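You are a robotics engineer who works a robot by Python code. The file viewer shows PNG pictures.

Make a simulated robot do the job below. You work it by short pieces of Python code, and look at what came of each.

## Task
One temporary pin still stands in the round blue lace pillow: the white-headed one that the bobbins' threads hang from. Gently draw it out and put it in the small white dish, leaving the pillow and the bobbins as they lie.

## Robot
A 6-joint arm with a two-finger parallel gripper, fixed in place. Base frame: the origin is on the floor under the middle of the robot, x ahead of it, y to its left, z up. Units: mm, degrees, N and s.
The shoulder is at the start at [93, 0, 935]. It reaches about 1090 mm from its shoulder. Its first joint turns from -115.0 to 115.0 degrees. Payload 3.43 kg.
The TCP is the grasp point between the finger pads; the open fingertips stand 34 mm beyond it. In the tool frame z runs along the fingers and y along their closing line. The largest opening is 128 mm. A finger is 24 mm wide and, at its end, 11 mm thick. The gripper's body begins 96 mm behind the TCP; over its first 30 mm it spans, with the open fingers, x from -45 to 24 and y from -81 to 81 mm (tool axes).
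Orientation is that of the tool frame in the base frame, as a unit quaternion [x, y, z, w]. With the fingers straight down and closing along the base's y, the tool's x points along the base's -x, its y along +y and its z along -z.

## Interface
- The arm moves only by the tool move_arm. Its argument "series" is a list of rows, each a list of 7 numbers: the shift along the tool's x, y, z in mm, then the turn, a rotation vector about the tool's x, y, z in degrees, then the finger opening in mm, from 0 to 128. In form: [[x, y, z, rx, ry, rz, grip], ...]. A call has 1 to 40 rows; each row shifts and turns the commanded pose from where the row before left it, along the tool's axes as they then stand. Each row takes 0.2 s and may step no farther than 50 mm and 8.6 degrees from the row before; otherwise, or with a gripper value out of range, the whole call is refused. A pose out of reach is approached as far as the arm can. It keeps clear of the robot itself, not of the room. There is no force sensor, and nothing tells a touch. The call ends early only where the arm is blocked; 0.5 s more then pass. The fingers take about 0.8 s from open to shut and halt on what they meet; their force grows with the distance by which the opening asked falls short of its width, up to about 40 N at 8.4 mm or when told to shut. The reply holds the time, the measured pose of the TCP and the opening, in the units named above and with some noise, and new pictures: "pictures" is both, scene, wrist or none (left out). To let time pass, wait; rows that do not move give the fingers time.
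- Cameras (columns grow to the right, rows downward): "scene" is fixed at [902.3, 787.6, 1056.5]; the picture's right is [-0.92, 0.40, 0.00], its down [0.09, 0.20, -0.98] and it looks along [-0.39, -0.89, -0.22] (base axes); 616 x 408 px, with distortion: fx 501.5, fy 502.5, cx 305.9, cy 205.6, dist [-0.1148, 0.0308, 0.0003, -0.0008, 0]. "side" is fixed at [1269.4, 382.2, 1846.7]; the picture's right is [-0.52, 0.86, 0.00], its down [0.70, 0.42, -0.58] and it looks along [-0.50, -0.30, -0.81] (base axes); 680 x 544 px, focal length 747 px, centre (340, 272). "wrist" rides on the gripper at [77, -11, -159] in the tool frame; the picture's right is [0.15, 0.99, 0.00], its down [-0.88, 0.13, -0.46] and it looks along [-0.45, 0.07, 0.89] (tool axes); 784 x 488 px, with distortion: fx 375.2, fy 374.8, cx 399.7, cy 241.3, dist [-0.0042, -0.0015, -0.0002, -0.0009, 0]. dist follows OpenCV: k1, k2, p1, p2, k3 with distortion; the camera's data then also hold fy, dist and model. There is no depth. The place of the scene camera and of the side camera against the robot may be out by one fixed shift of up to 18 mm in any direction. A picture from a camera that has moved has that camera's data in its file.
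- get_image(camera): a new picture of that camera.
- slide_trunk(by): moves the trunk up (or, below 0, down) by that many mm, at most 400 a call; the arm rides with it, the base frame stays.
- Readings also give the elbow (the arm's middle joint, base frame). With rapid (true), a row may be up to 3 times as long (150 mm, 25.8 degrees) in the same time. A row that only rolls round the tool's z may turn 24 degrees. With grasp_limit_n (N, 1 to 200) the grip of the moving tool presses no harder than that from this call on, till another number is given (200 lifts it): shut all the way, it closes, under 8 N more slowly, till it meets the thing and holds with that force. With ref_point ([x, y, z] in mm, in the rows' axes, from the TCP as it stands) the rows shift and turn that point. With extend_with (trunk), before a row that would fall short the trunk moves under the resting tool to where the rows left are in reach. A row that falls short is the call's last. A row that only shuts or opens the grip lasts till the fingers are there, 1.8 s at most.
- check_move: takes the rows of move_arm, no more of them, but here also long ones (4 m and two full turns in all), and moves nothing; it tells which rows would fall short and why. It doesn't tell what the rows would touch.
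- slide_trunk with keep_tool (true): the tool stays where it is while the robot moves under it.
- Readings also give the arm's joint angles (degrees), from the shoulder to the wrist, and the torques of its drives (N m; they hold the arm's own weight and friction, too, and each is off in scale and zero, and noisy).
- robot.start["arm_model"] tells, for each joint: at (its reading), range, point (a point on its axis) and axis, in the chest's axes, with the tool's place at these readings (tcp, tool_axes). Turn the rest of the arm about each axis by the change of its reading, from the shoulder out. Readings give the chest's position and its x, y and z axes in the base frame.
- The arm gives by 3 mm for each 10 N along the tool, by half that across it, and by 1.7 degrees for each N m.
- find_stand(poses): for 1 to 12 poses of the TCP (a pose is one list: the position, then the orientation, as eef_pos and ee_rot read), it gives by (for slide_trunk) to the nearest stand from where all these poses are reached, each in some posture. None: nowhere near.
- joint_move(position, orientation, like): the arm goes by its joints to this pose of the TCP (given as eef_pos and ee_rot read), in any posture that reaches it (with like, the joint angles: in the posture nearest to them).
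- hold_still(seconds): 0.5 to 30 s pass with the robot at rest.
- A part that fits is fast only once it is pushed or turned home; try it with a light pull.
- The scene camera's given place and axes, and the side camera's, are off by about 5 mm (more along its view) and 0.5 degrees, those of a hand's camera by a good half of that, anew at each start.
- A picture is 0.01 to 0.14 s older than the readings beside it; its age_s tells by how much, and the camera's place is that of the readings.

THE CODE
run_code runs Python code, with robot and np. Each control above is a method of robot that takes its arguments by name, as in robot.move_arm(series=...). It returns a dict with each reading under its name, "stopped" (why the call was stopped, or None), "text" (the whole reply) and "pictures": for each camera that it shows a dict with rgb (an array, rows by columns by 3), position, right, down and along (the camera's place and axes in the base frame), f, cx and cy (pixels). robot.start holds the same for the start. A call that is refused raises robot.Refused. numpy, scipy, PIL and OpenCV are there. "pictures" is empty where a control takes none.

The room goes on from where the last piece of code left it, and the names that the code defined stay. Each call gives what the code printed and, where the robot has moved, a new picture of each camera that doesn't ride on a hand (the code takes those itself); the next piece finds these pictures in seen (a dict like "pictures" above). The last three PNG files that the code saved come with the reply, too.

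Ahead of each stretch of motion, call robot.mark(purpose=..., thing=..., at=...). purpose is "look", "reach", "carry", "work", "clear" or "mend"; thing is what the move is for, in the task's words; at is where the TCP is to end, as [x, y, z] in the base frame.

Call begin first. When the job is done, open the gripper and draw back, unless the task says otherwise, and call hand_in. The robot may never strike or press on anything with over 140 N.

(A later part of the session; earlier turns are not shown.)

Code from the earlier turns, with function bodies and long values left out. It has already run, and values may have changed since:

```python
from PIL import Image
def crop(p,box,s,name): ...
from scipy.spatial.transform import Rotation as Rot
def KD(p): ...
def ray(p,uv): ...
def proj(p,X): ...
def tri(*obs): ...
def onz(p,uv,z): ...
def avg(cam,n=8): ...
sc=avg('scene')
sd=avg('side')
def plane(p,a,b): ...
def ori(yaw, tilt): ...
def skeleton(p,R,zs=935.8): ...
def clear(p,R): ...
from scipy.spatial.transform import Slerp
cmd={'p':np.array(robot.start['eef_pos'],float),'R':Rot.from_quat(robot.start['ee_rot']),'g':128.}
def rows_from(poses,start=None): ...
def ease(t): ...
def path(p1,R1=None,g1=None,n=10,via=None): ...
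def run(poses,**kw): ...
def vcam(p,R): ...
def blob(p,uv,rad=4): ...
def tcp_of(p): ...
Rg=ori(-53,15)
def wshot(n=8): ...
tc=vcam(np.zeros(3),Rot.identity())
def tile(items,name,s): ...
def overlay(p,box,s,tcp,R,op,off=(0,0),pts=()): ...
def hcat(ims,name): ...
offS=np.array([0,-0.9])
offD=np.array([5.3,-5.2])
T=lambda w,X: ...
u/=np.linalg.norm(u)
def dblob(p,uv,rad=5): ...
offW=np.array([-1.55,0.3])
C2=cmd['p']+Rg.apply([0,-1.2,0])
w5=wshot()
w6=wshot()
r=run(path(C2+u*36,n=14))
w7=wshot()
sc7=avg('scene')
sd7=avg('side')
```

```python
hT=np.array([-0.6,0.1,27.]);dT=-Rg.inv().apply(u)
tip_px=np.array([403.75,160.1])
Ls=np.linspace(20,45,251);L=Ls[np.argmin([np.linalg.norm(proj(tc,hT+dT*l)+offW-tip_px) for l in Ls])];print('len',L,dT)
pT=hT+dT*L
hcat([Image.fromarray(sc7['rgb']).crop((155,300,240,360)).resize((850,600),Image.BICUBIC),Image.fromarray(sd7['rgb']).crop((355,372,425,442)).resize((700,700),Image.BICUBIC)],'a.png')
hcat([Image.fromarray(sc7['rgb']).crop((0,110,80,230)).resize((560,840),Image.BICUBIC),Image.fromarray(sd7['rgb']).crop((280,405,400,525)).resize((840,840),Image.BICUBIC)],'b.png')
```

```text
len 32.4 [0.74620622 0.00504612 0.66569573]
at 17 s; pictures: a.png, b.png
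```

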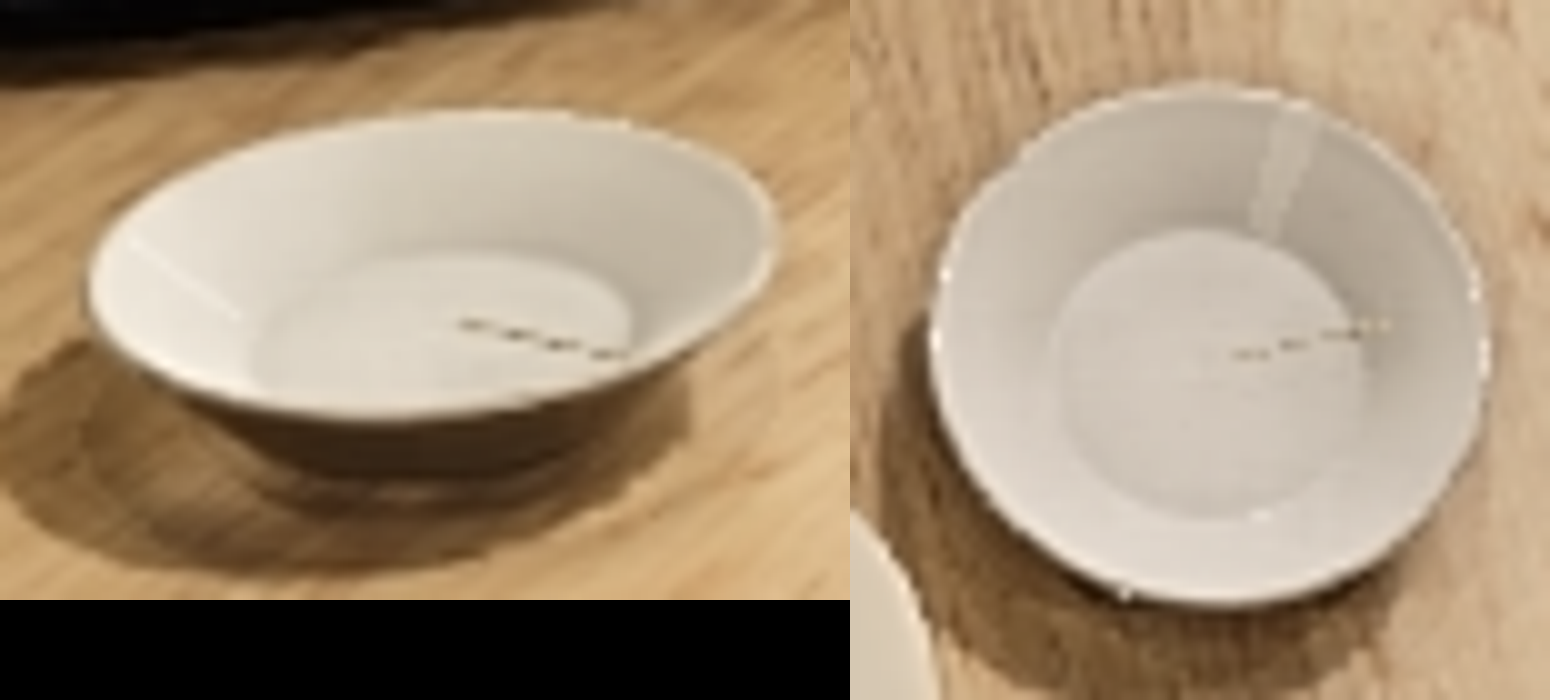

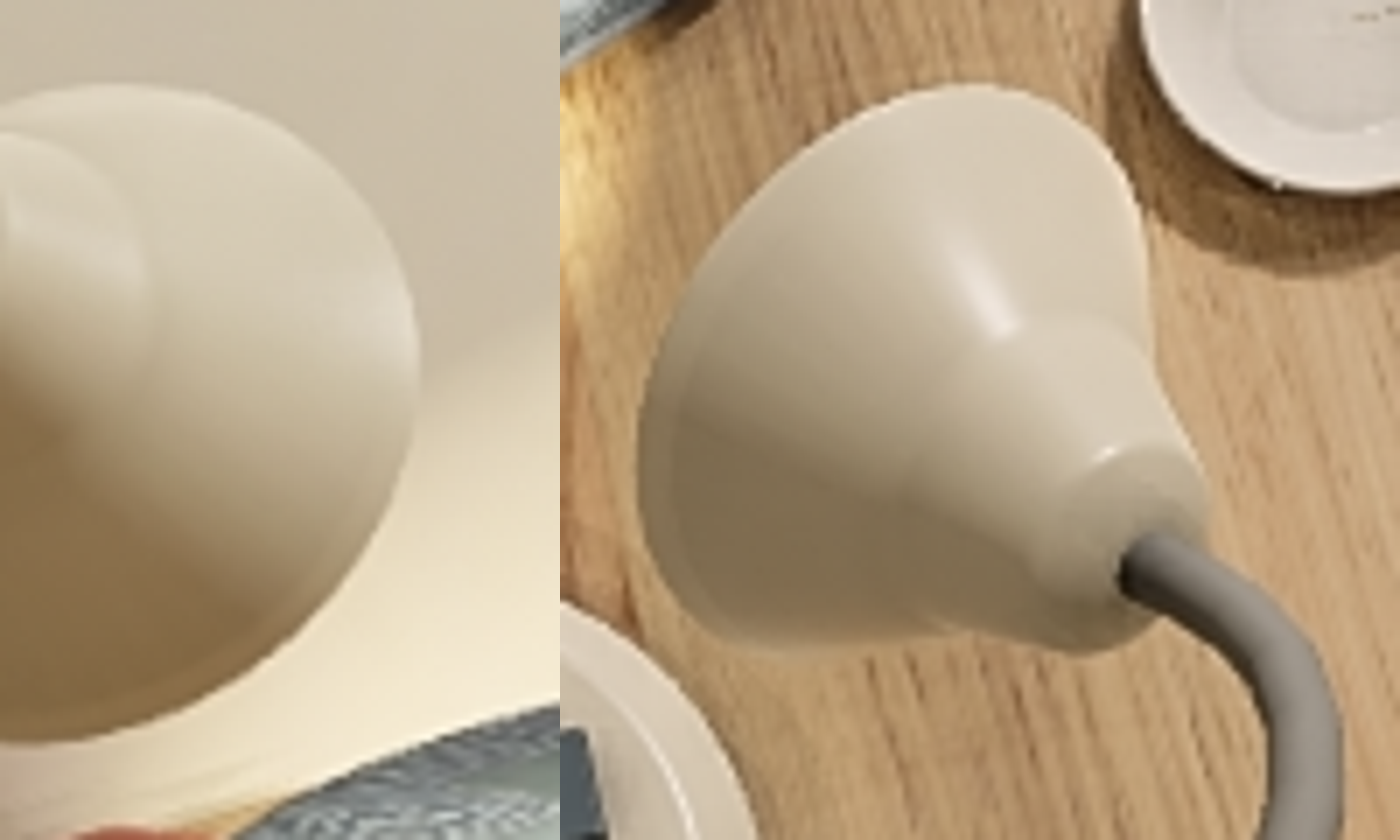

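```python
from scipy.optimize import least_squares
S=lambda L:[np.array([155+x/10-.5,300+y/10-.5]) for x,y in L]
D_=lambda L:[np.array([355+(x-850)/10-.5,372+y/10-.5]) for x,y in L]
rimS=S([(87,290),(130,215),(250,150),(400,115),(520,108),(650,128),(745,175),(780,235),(740,305),(620,372),(480,412),(350,421),(220,402),(120,350)])
rimD=D_([(930,340),(965,225),(1060,125),(1200,83),(1320,105),(1430,190),(1490,340),(1465,470),(1370,570),(1230,607),(1100,583),(985,490)])
flS=S([(250,365),(290,300),(380,260),(480,250),(580,268),(632,320)])
flD=D_([(1055,370),(1095,270),(1200,227),(1310,262),(1365,370),(1325,475),(1215,520),(1100,477)])
def fitc(obs,x0):
    def f(x):
        out=[]
        for p,pts,off in obs:
            for q in pts:
                o,dd=ray(p,q-off);X=o+dd*(x[2]-o[2])/dd[2];out.append(np.hypot(*(X[:2]-x[:2]))-x[3])
        return out
    s=least_squares(f,x0);return s.x.round(1),np.std(s.fun).round(2)
for oS,oD in [(np.zeros(2),np.zeros(2)),(offS,offD)]:
    print(fitc([(sc7,rimS,oS),(sd7,rimD,oD)],[790,185,765,44]),fitc([(sc7,flS,oS),(sd7,flD,oD)],[790,185,752,24]))
Rd=ori(-90,-20)
print('pin dir',Rd.apply(dT),'head',Rd.apply(hT),'point',Rd.apply(pT),'corner',Rd.apply([-12,0,34]))
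E=np.array([794,176,800.])-Rd.apply(hT)
def bez(p1,R1,c1,c2,n):
    p0=cmd['p'];sl=Slerp([0,1],Rot.concatenate([cmd['R'],R1]));out=[]
    for i in range(1,n+1):
        s=min(1,ease(i/n));q=(1-s)**3*p0+3*s*(1-s)**2*c1+3*s*s*(1-s)*c2+s**3*p1
        out.append((q,sl(s*s*(3-2*s)),cmd['g']))
    return out
ps=bez(E,Rd,cmd['p']+np.array([-15,70,60]),E+np.array([0,-30,110]),26)
for q,R,g in ps[::2]: print(q.round(),(q+R.apply(pT)).round(),clear(q,R))
rw=np.array(rows_from(ps));print(np.linalg.norm(rw[:,:3],axis=1).max(),np.linalg.norm(rw[:,3:6],axis=1).max())
print(robot.check_move(series=rw.tolist())['text'])
```

```text
(array([788.9, 183.8, 762.7,  44.9]), np.float64(3.53)) (array([788. , 184. , 751.4,  25. ]), np.float64(3.61))
(array([793.7, 180.4, 759.8,  44.8]), np.float64(0.72)) (array([793.6, 180.3, 747.8,  25.1]), np.float64(0.6))
pin dir [ 0.00504612  0.92888583 -0.37033181] head [  0.1          8.6707283  -25.57691285] point [  0.26349443  38.76662923 -37.57566348] corner [-9.15933995e-16  3.52373424e-01 -3.60537908e+01]
[ 849. -308.  878.] [ 843. -300.  825.] (68, 336, 785)
[ 848. -301.  883.] [ 842. -293.  830.] (71, 330, 783)
[ 845. -283.  892.] [ 839. -274.  839.] (80, 316, 779)
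[ 840. -251.  902.] [ 834. -240.  850.] (97, 290, 774)
[ 833. -199.  912.] [ 827. -185.  860.] (123, 252, 768)
[ 825. -132.  917.] [ 818. -113.  867.] (156, 205, 762)
[816. -56. 915.] [810. -31. 868.] (191, 153, 755)
[808.  19. 907.] [804.  49. 862.] (224, 104, 747)
[801.  81. 892.] [799. 116. 850.] (251, 66, 737)
[797. 126. 872.] [796. 163. 833.] (269, 43, 729)
[795. 152. 852.] [795. 190. 814.] (281, 35, 723)
[794. 163. 836.] [794. 202. 798.] (286, 34, 720)
[794. 167. 827.] [794. 206. 789.] (288, 35, 718)
38.88109653445953 4.543767757669165
every row is in reach
at 17 s; pictures: scene, side
```

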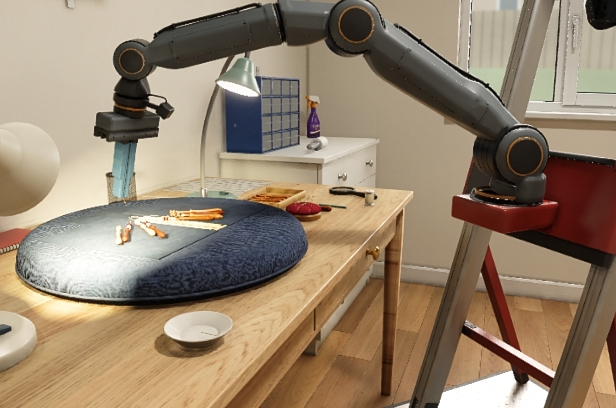

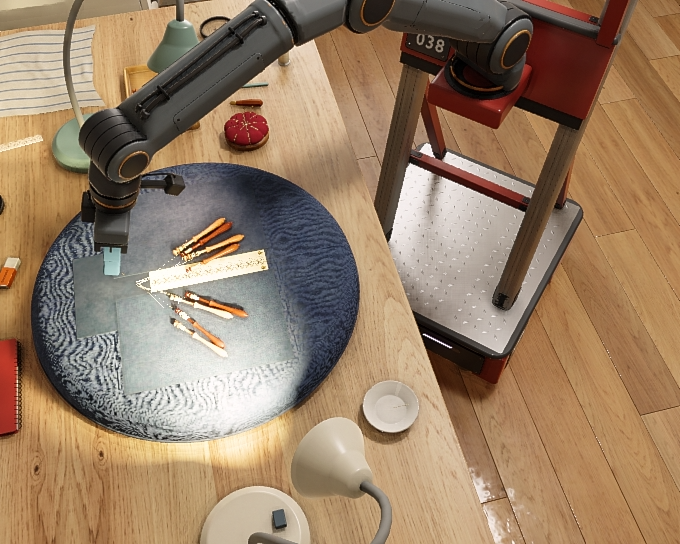

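```python
Rd=ori(-108,-20)
E=np.array([793,170,788.])-Rd.apply(hT)
ps=bez(E,Rd,cmd['p']+np.array([-15,70,65]),E+np.array([-5,-25,120]),27)
print([(clear(q,R)[:2],round((q+R.apply(pT))[2])) for q,R,g in ps[::2]])
rw=rows_from(ps);t=robot.check_move(series=rw)['text'];print(t)
assert 'every row' in t
robot.mark(purpose="carry",thing="white-headed pin",at=(E-[0,0,26]).round(1).tolist())
r=run(ps+[ps[-1]])
w8=wshot();sc8=avg('scene');sd8=avg('side')
crop(w8,(290,80,510,290),4.5,'a.png')
hcat([overlay(sc8,(155,265,240,355),10,cmd['p'],Rd,3,off=offS,pts=[cmd['p']+Rd.apply(pT)]),overlay(sd8,(355,355,425,445),10,cmd['p'],Rd,3,off=offD,pts=[cmd['p']+Rd.apply(pT)])],'b.png')
```

```text
[((68, 336), 825), ((71, 331), 830), ((78, 318), 839), ((94, 295), 850), ((118, 263), 860), ((148, 222), 867), ((182, 178), 868), ((215, 136), 863), ((243, 101), 851), ((265, 79), 833), ((279, 70), 813), ((286, 69), 794), ((289, 70), 781), ((290, 71), 776)]
every row is in reach
t 22.8 stopped None pos [790.1, 164.3, 813.2] cmd [790.2 161.8 813.6] rot err [-0.24 -0.08  0.06] open 2.9 elbow [385.1, 34.6, 1238.0] tq [-1.57, -30.95, -0.85, -11.09, 0.34, 0.02, 0.05]
tcp [787.9  163.26 814.78] [0. 0. 0.] rot err [-0.27  0.13 -0.05]
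at 23 s; pictures: scene, side, a.png, b.png
```

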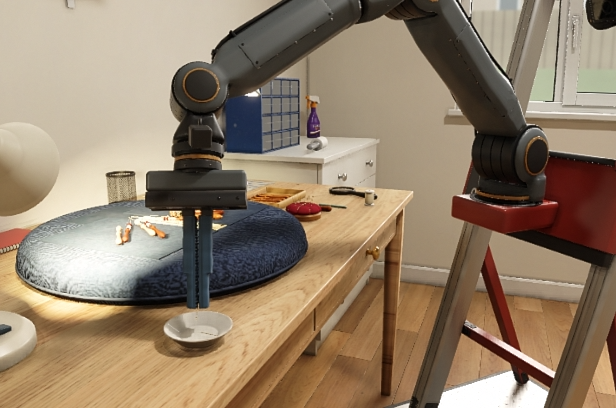

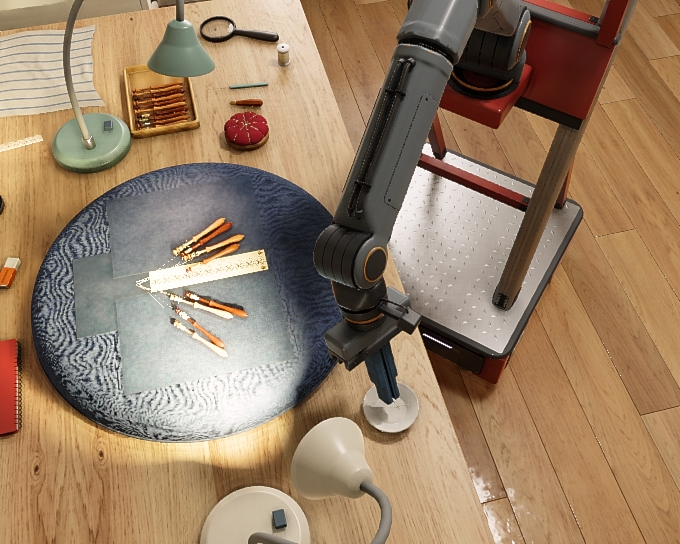

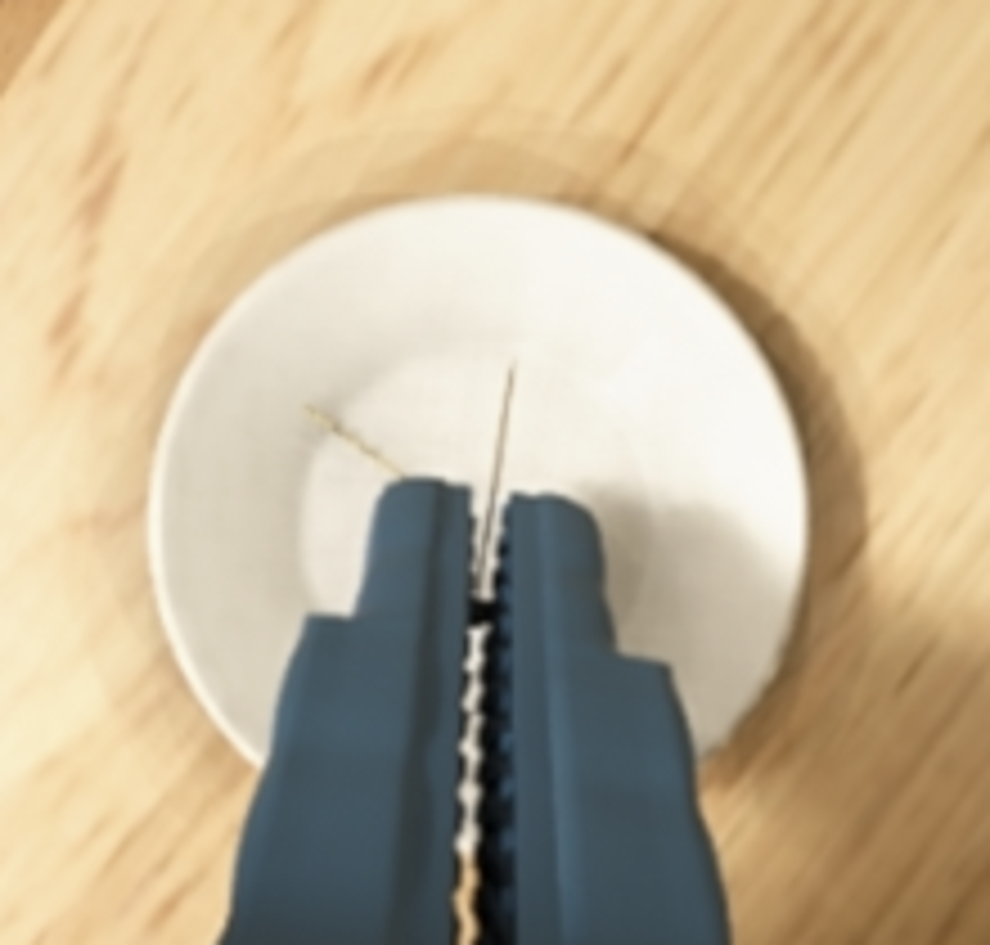

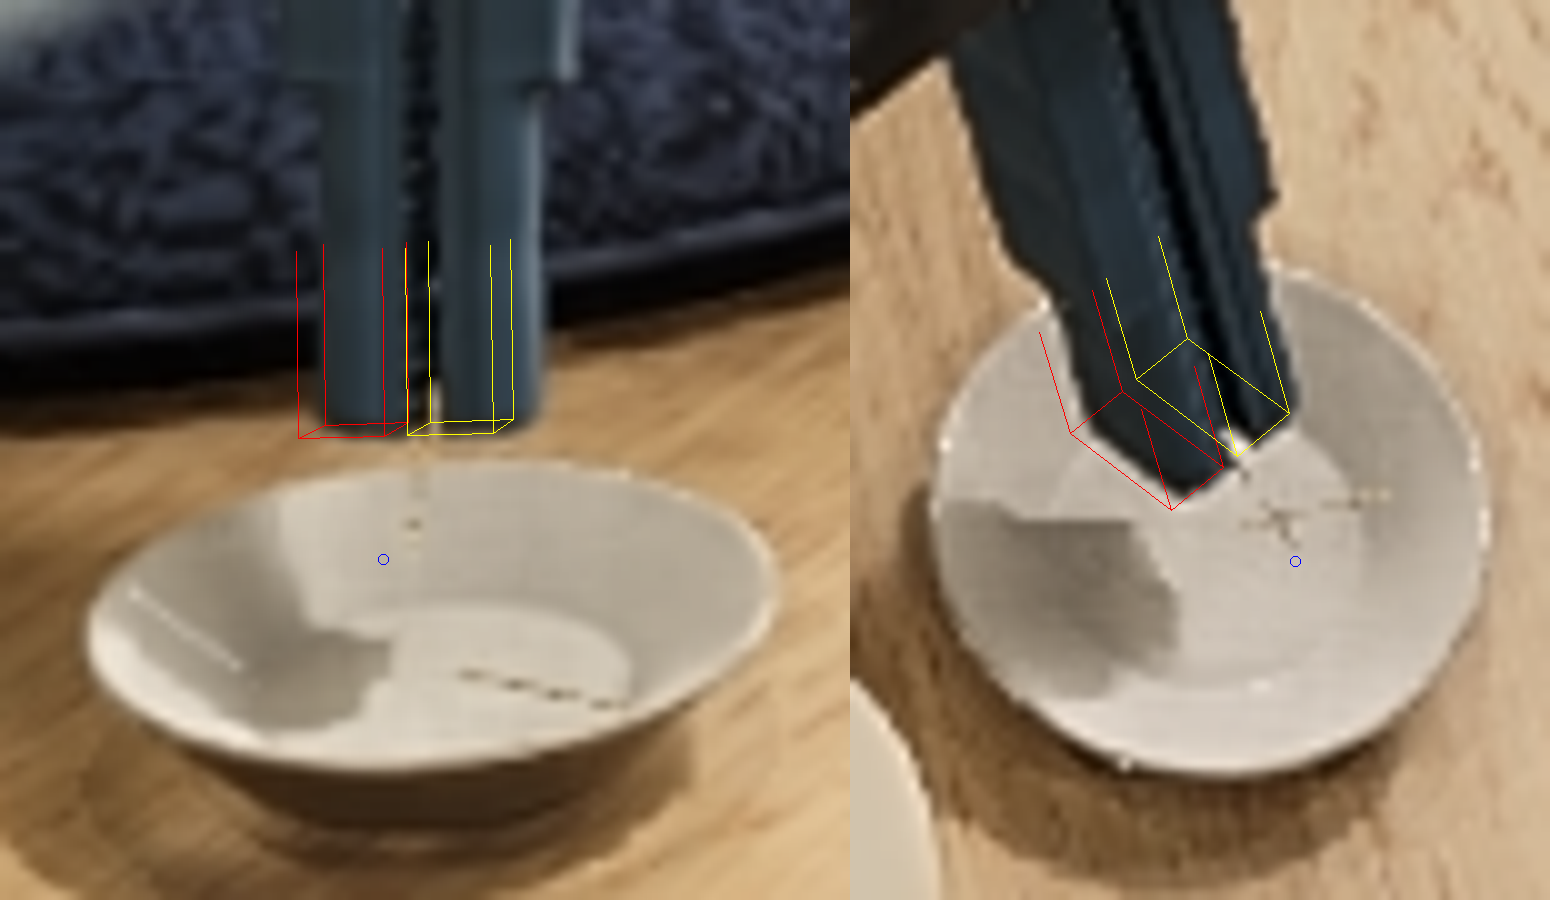

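```python
W_=lambda L:[np.array([290+x/4.5-.5,80+y/4.5-.5]) for x,y in L]
rimW=W_([(148,520),(170,405),(240,295),(350,220),(480,194),(610,218),(720,295),(785,400),(808,520),(782,660),(240,750),(175,645)])
flW=W_([(300,530),(320,440),(375,378),(470,350),(310,590)])
wv=vcam(cmd['p'],Rd)
oS=offS+[2.8,-0.3];oD=offD+[0.8,-0.8]
print('rim all',fitc([(sc7,rimS,oS),(sd7,rimD,oD),(wv,rimW,offW)],[790,185,765,44]))
print('rim sc+w',fitc([(sc7,rimS,oS),(wv,rimW,offW)],[790,185,765,44]))
print('rim sd+w',fitc([(sd7,rimD,oD),(wv,rimW,offW)],[790,185,765,44]))
print('floor all',fitc([(sc7,flS,oS),(sd7,flD,oD),(wv,flW,offW)],[790,185,752,24]))
print('floor sc+sd',fitc([(sc7,flS,oS),(sd7,flD,oD)],[790,185,752,24]))
print('old pin',tri((sc7,S([(460,323)])[0]-oS),(sd7,D_([(1235,357)])[0]-oD)),tri((wv,W_([(308,410)])[0]-offW),(sd7,D_([(1385,325)])[0]-oD)))
print('head',cmd['p']+Rd.apply(hT),'point',cmd['p']+Rd.apply(pT),'corner',cmd['p']+Rd.apply([-12,0,34]))
print('point px',W_([(514,358)]),'point tri',tri((wv,W_([(514,358)])[0]-offW),(sc8,np.array([155+412/10-.5,265+556/10-.5])-oS)))
```

```text
rim all (array([796.4, 179.1, 759.4,  44.6]), np.float64(0.62))
rim sc+w (array([796.3, 178.1, 758.9,  44.9]), np.float64(0.36))
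rim sd+w (array([796.2, 179.2, 758.8,  44.5]), np.float64(0.63))
floor all (array([796.1, 179.5, 747.7,  25. ]), np.float64(0.42))
floor sc+sd (array([796.3, 179.9, 748. ,  25. ]), np.float64(0.3))
old pin (array([793.9, 182.8, 751. ]), [0.6, 0.6]) (array([775.4, 199.6, 748.7]), [0.7, 0.7])
head [793. 170. 788.] point [802.4556373  198.57238014 776.00124937] corner [790.33438133 162.11967609 777.52312202]
point px [array([403.72222222, 159.05555556])] point tri (array([802.9, 199. , 776.3]), [0.4, 0.4])
at 23 s; pictures: none, as the robot has not moved
```

```python
F=cmd['p']+np.array([1.5,-2,-26.5])
robot.mark(purpose="carry",thing="white-headed pin",at=F.round(1).tolist())
r=run(path(F,n=8))
w9=wshot();sc9=avg('scene')
crop(w9,(290,80,510,290),4.5,'a.png')
overlay(sc9,(155,280,240,355),12,cmd['p'],Rd,3,off=oS,pts=[cmd['p']+Rd.apply(pT)]).save('b.png')
```

```text
t 24.7 stopped None pos [791.5, 162.1, 787.0] cmd [791.7 159.8 787.1] rot err [-0.24 -0.08  0.06] open 2.9 elbow [397.9, 34.4, 1224.5] tq [-1.5, -31.32, -0.67, -10.53, 0.44, -0.01, 0.08]
tcp [789.41 160.49 787.62] [0. 0. 0.] rot err [-0.18 -0.02 -0.05]
at 25 s; pictures: scene, side, a.png, b.png
```

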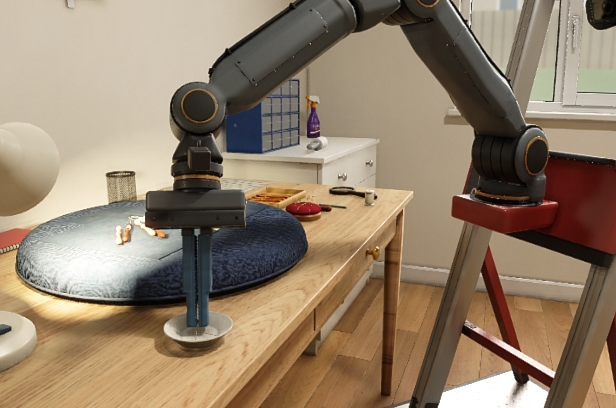

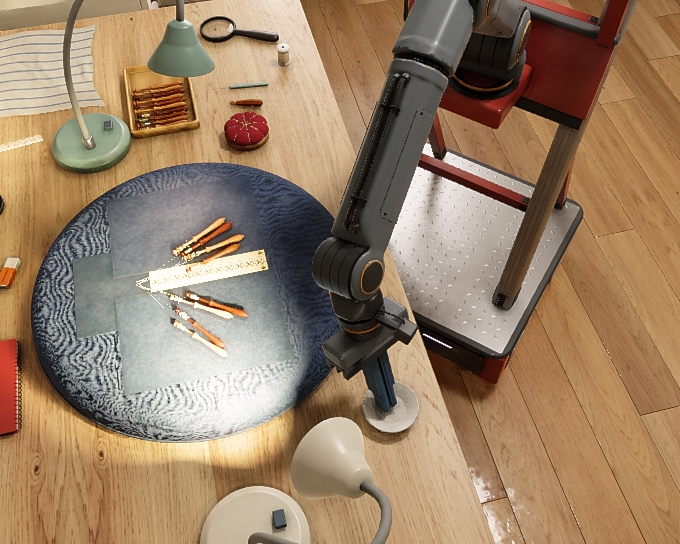

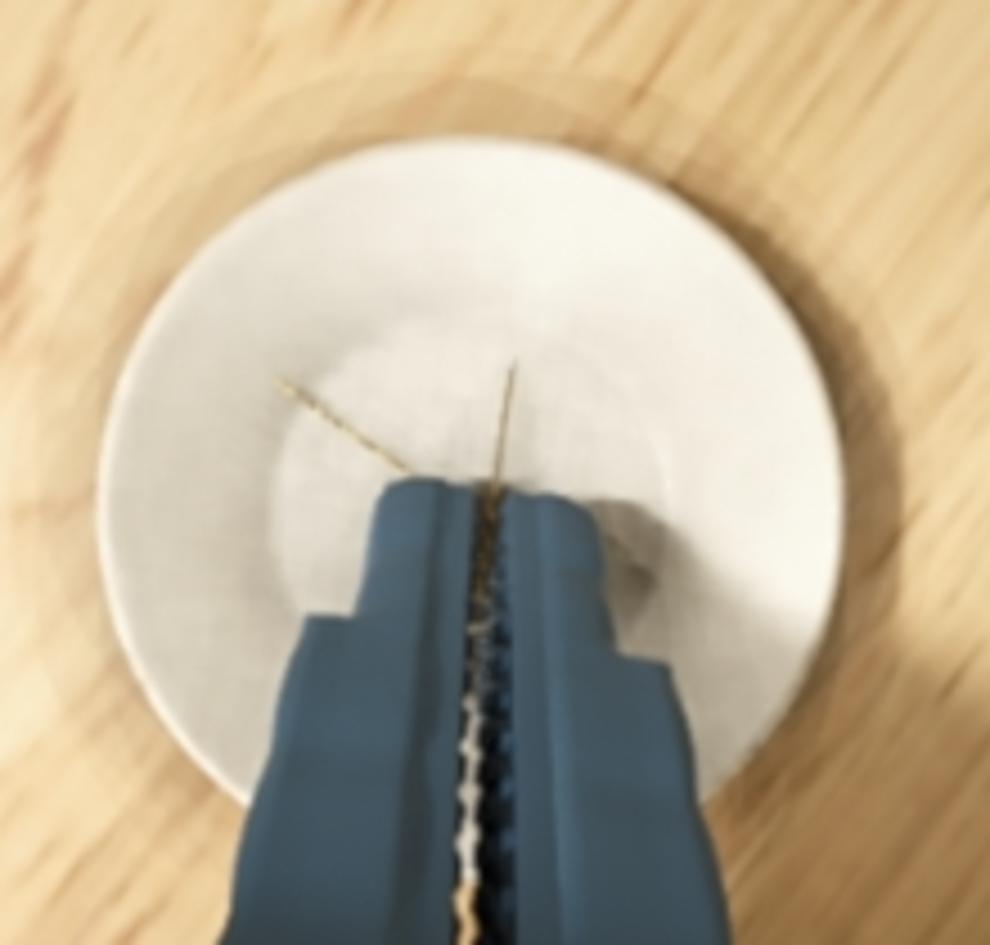

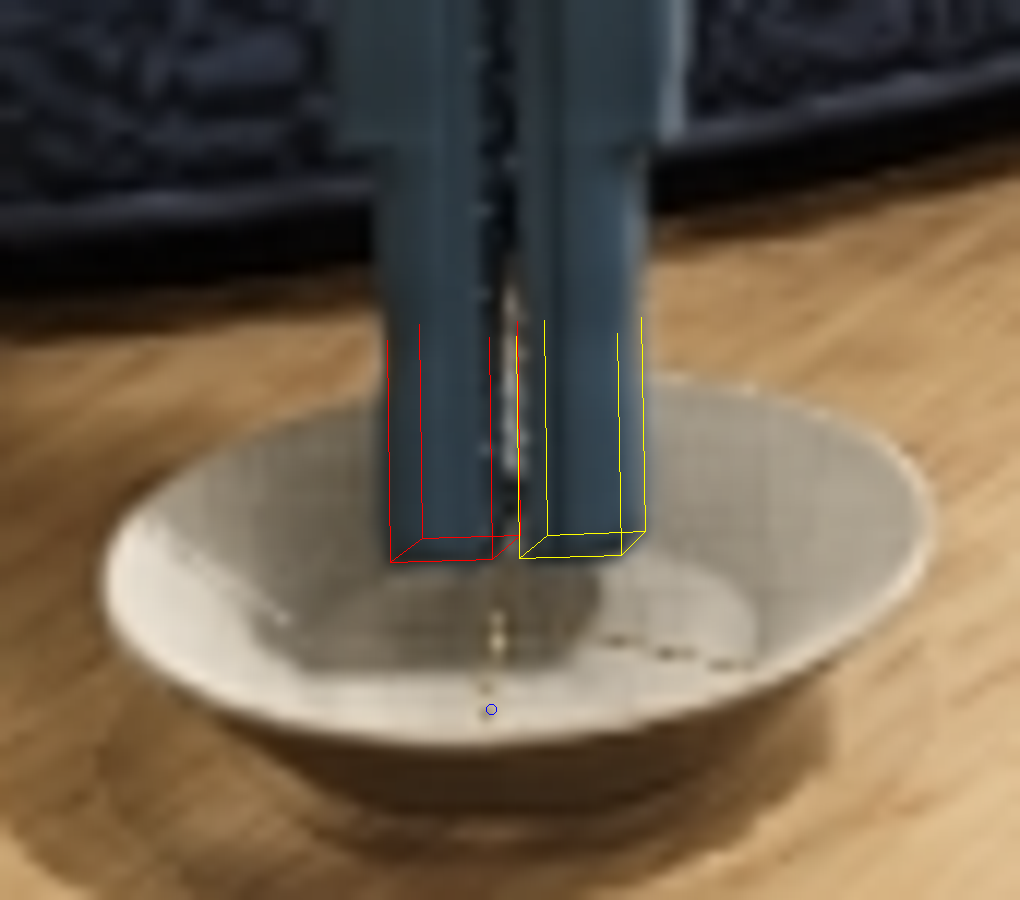

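```python
robot.mark(purpose="clear",thing="white-headed pin",at=F.round(1).tolist())
r=run([(F,Rd,11.),(F,Rd,11.),(F,Rd,11.)])
w10=wshot()
crop(w10,(320,110,480,270),6,'a.png')
```

```text
t 25.9 stopped None pos [791.0, 162.2, 786.8] cmd [791.7 159.8 787.1] rot err [-0.24 -0.08  0.06] open 10.7 elbow [396.8, 36.3, 1224.3] tq [-1.82, -31.12, -0.44, -11.28, 0.33, 0.02, 0.04]
tcp [788.95 160.56 787.42] [0. 0. 0.] rot err [-0.2  -0.03 -0.05]
at 26 s; pictures: scene, side, a.png
```

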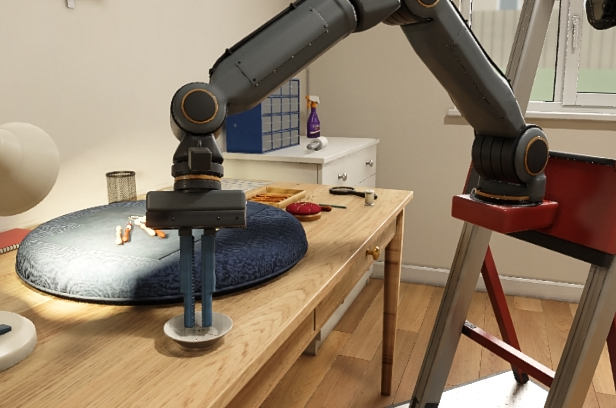

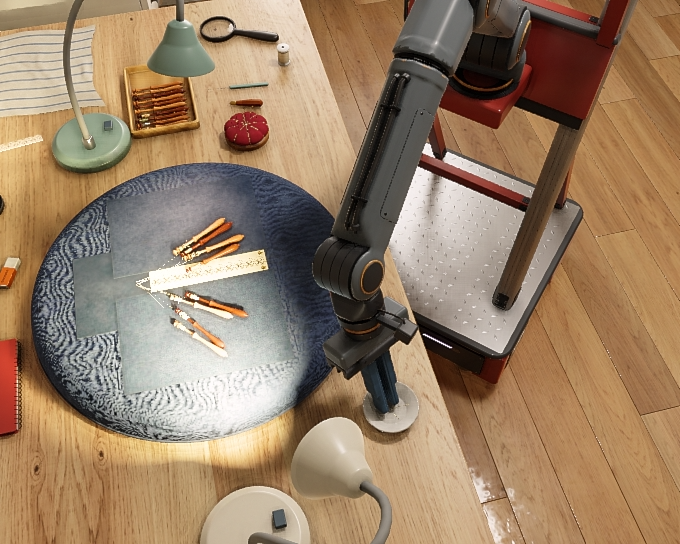

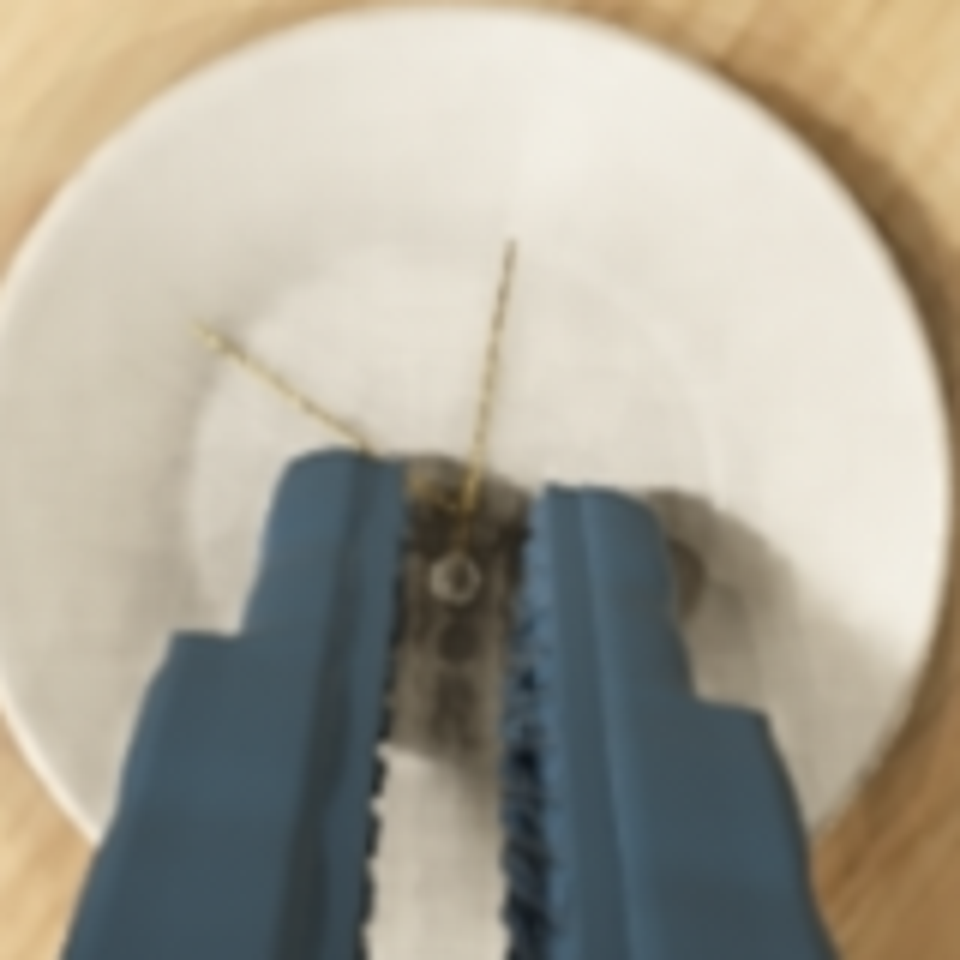

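```python
Z=np.array([735,135,940.])
ps=path(Z,n=12,via=F+np.array([-3,-10,95]))
out=[];g=11.
for q,R,_ in ps:
    if q[2]-F[2]>30: g=min(128.,g+30)
    out.append((q,R,g))
print([(clear(q,R)[1],g) for q,R,g in out])
robot.mark(purpose="clear",thing="white-headed pin",at=Z.tolist())
r=run(out)
w11=wshot();scF=avg('scene');sdF=avg('side')
c=proj(w11,[796,179,750]).astype(int)
hcat([Image.fromarray(w11['rgb']).crop((c[0]-60,max(0,c[1]-60),c[0]+60,max(0,c[1]-60)+120)).resize((720,720),Image.BICUBIC),Image.fromarray(sdF['rgb']).crop((355,372,425,442)).resize((720,720),Image.BICUBIC)],'a.png')
hcat([Image.fromarray(p['rgb']).crop((20,150,370,450)).resize((700,600),Image.BICUBIC) for p in (sd,sdF)],'b.png')
hcat([Image.fromarray(p['rgb']).crop((100,190,240,350)).resize((700,800),Image.BICUBIC) for p in (sc,scF)],'c.png')
```

```text
[(81, 11.0), (78, 11.0), (74, 11.0), (72, 41.0), (73, 71.0), (79, 101.0), (88, 128.0), (99, 128.0), (110, 128.0), (120, 128.0), (126, 128.0), (129, 128.0)]
t 28.8 stopped None pos [734.3, 137.9, 940.0] cmd [735. 135. 940.] rot err [-0.2   0.33 -0.26] open 128.0 elbow [304.9, 18.1, 1299.4] tq [-1.25, -24.8, -0.93, -11.52, 0.34, 0.08, 0.0]
tcp [733.18 136.51 940.38] [0. 0. 0.] rot err [-0.28  0.22 -0.41]
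at 29 s; pictures: scene, side, a.png, b.png, c.png
```

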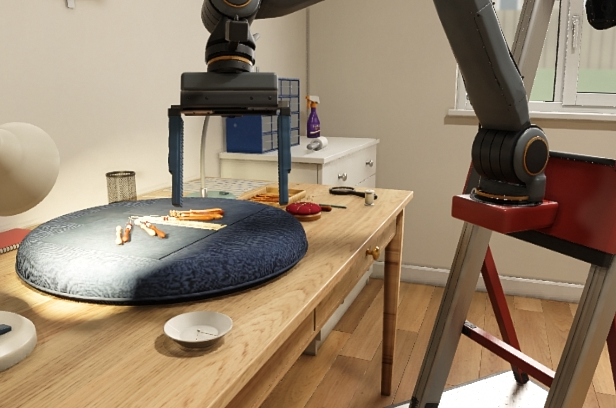

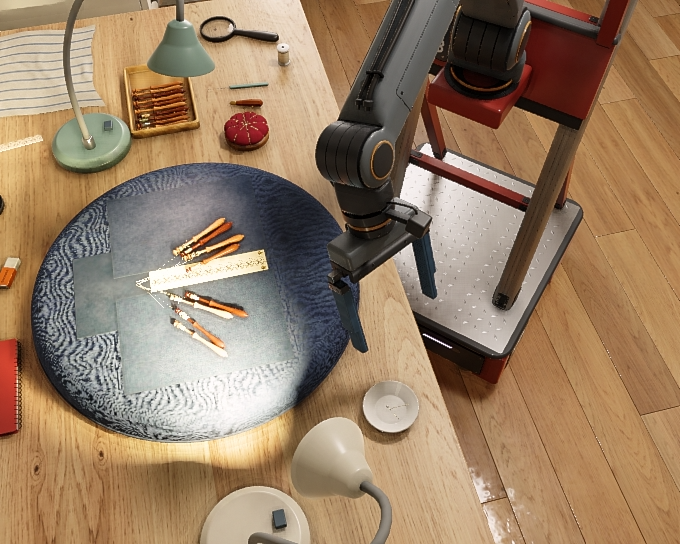

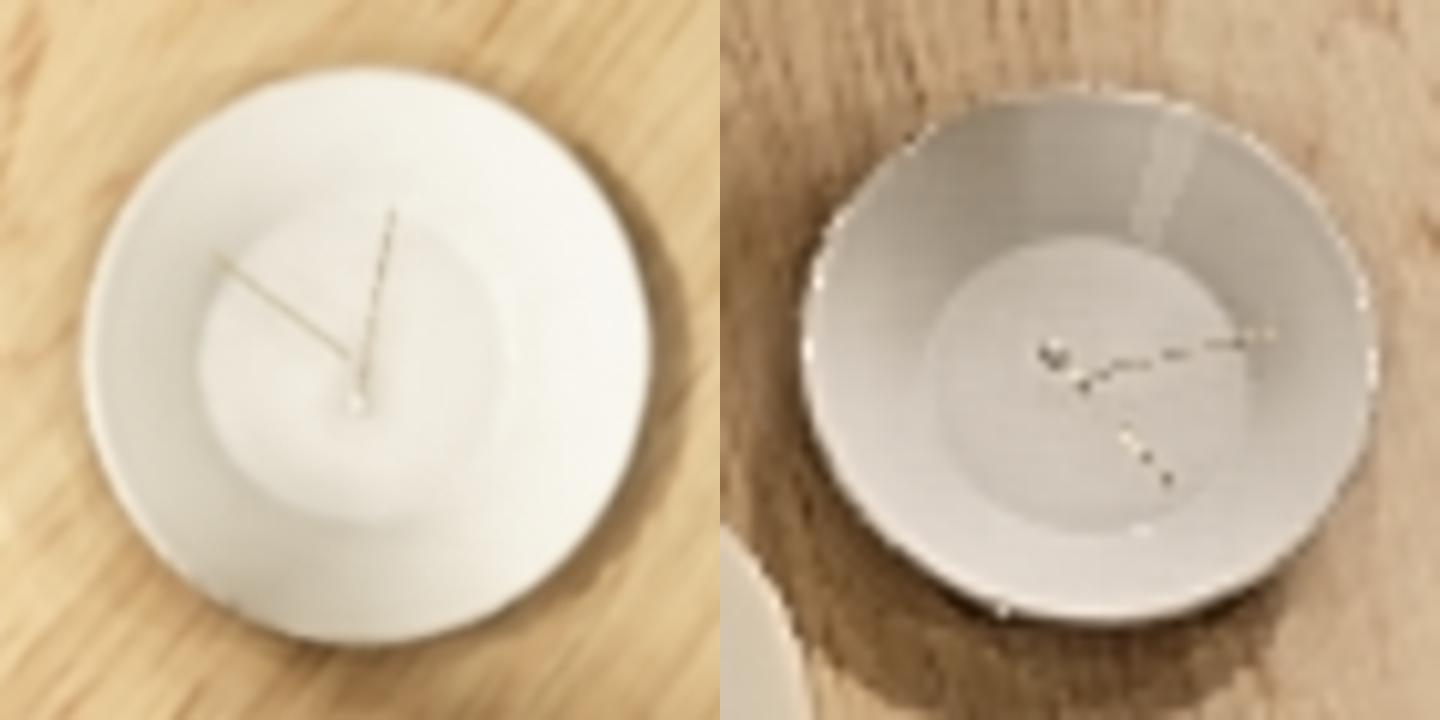

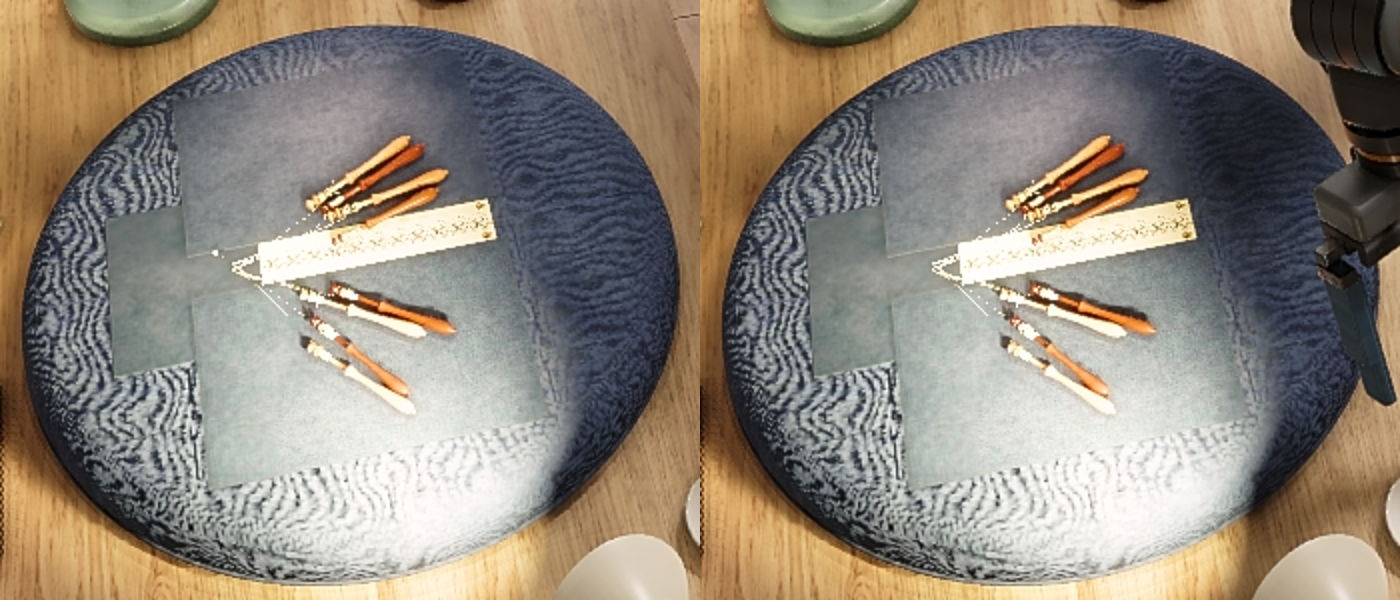

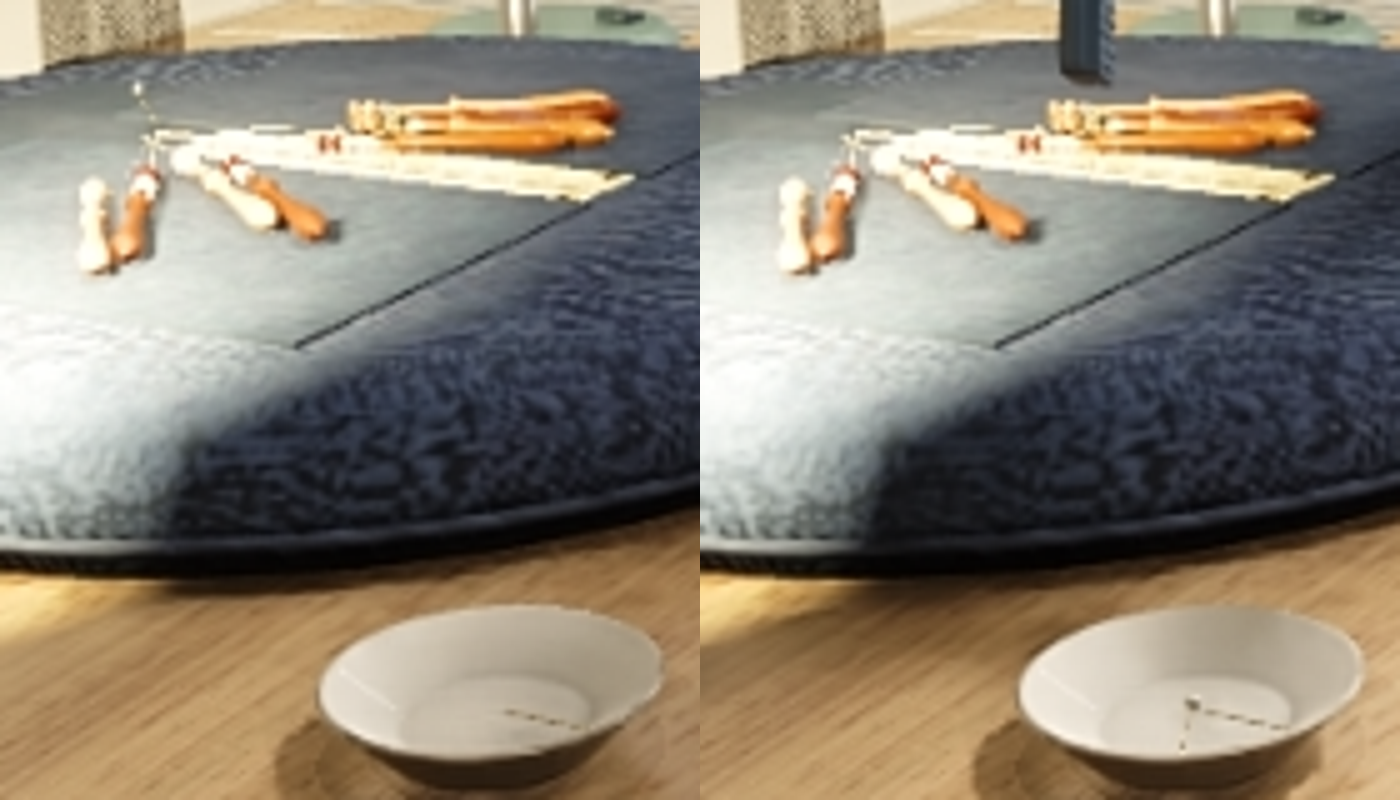

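Request:
hand_in()

```text
Handed in.
```

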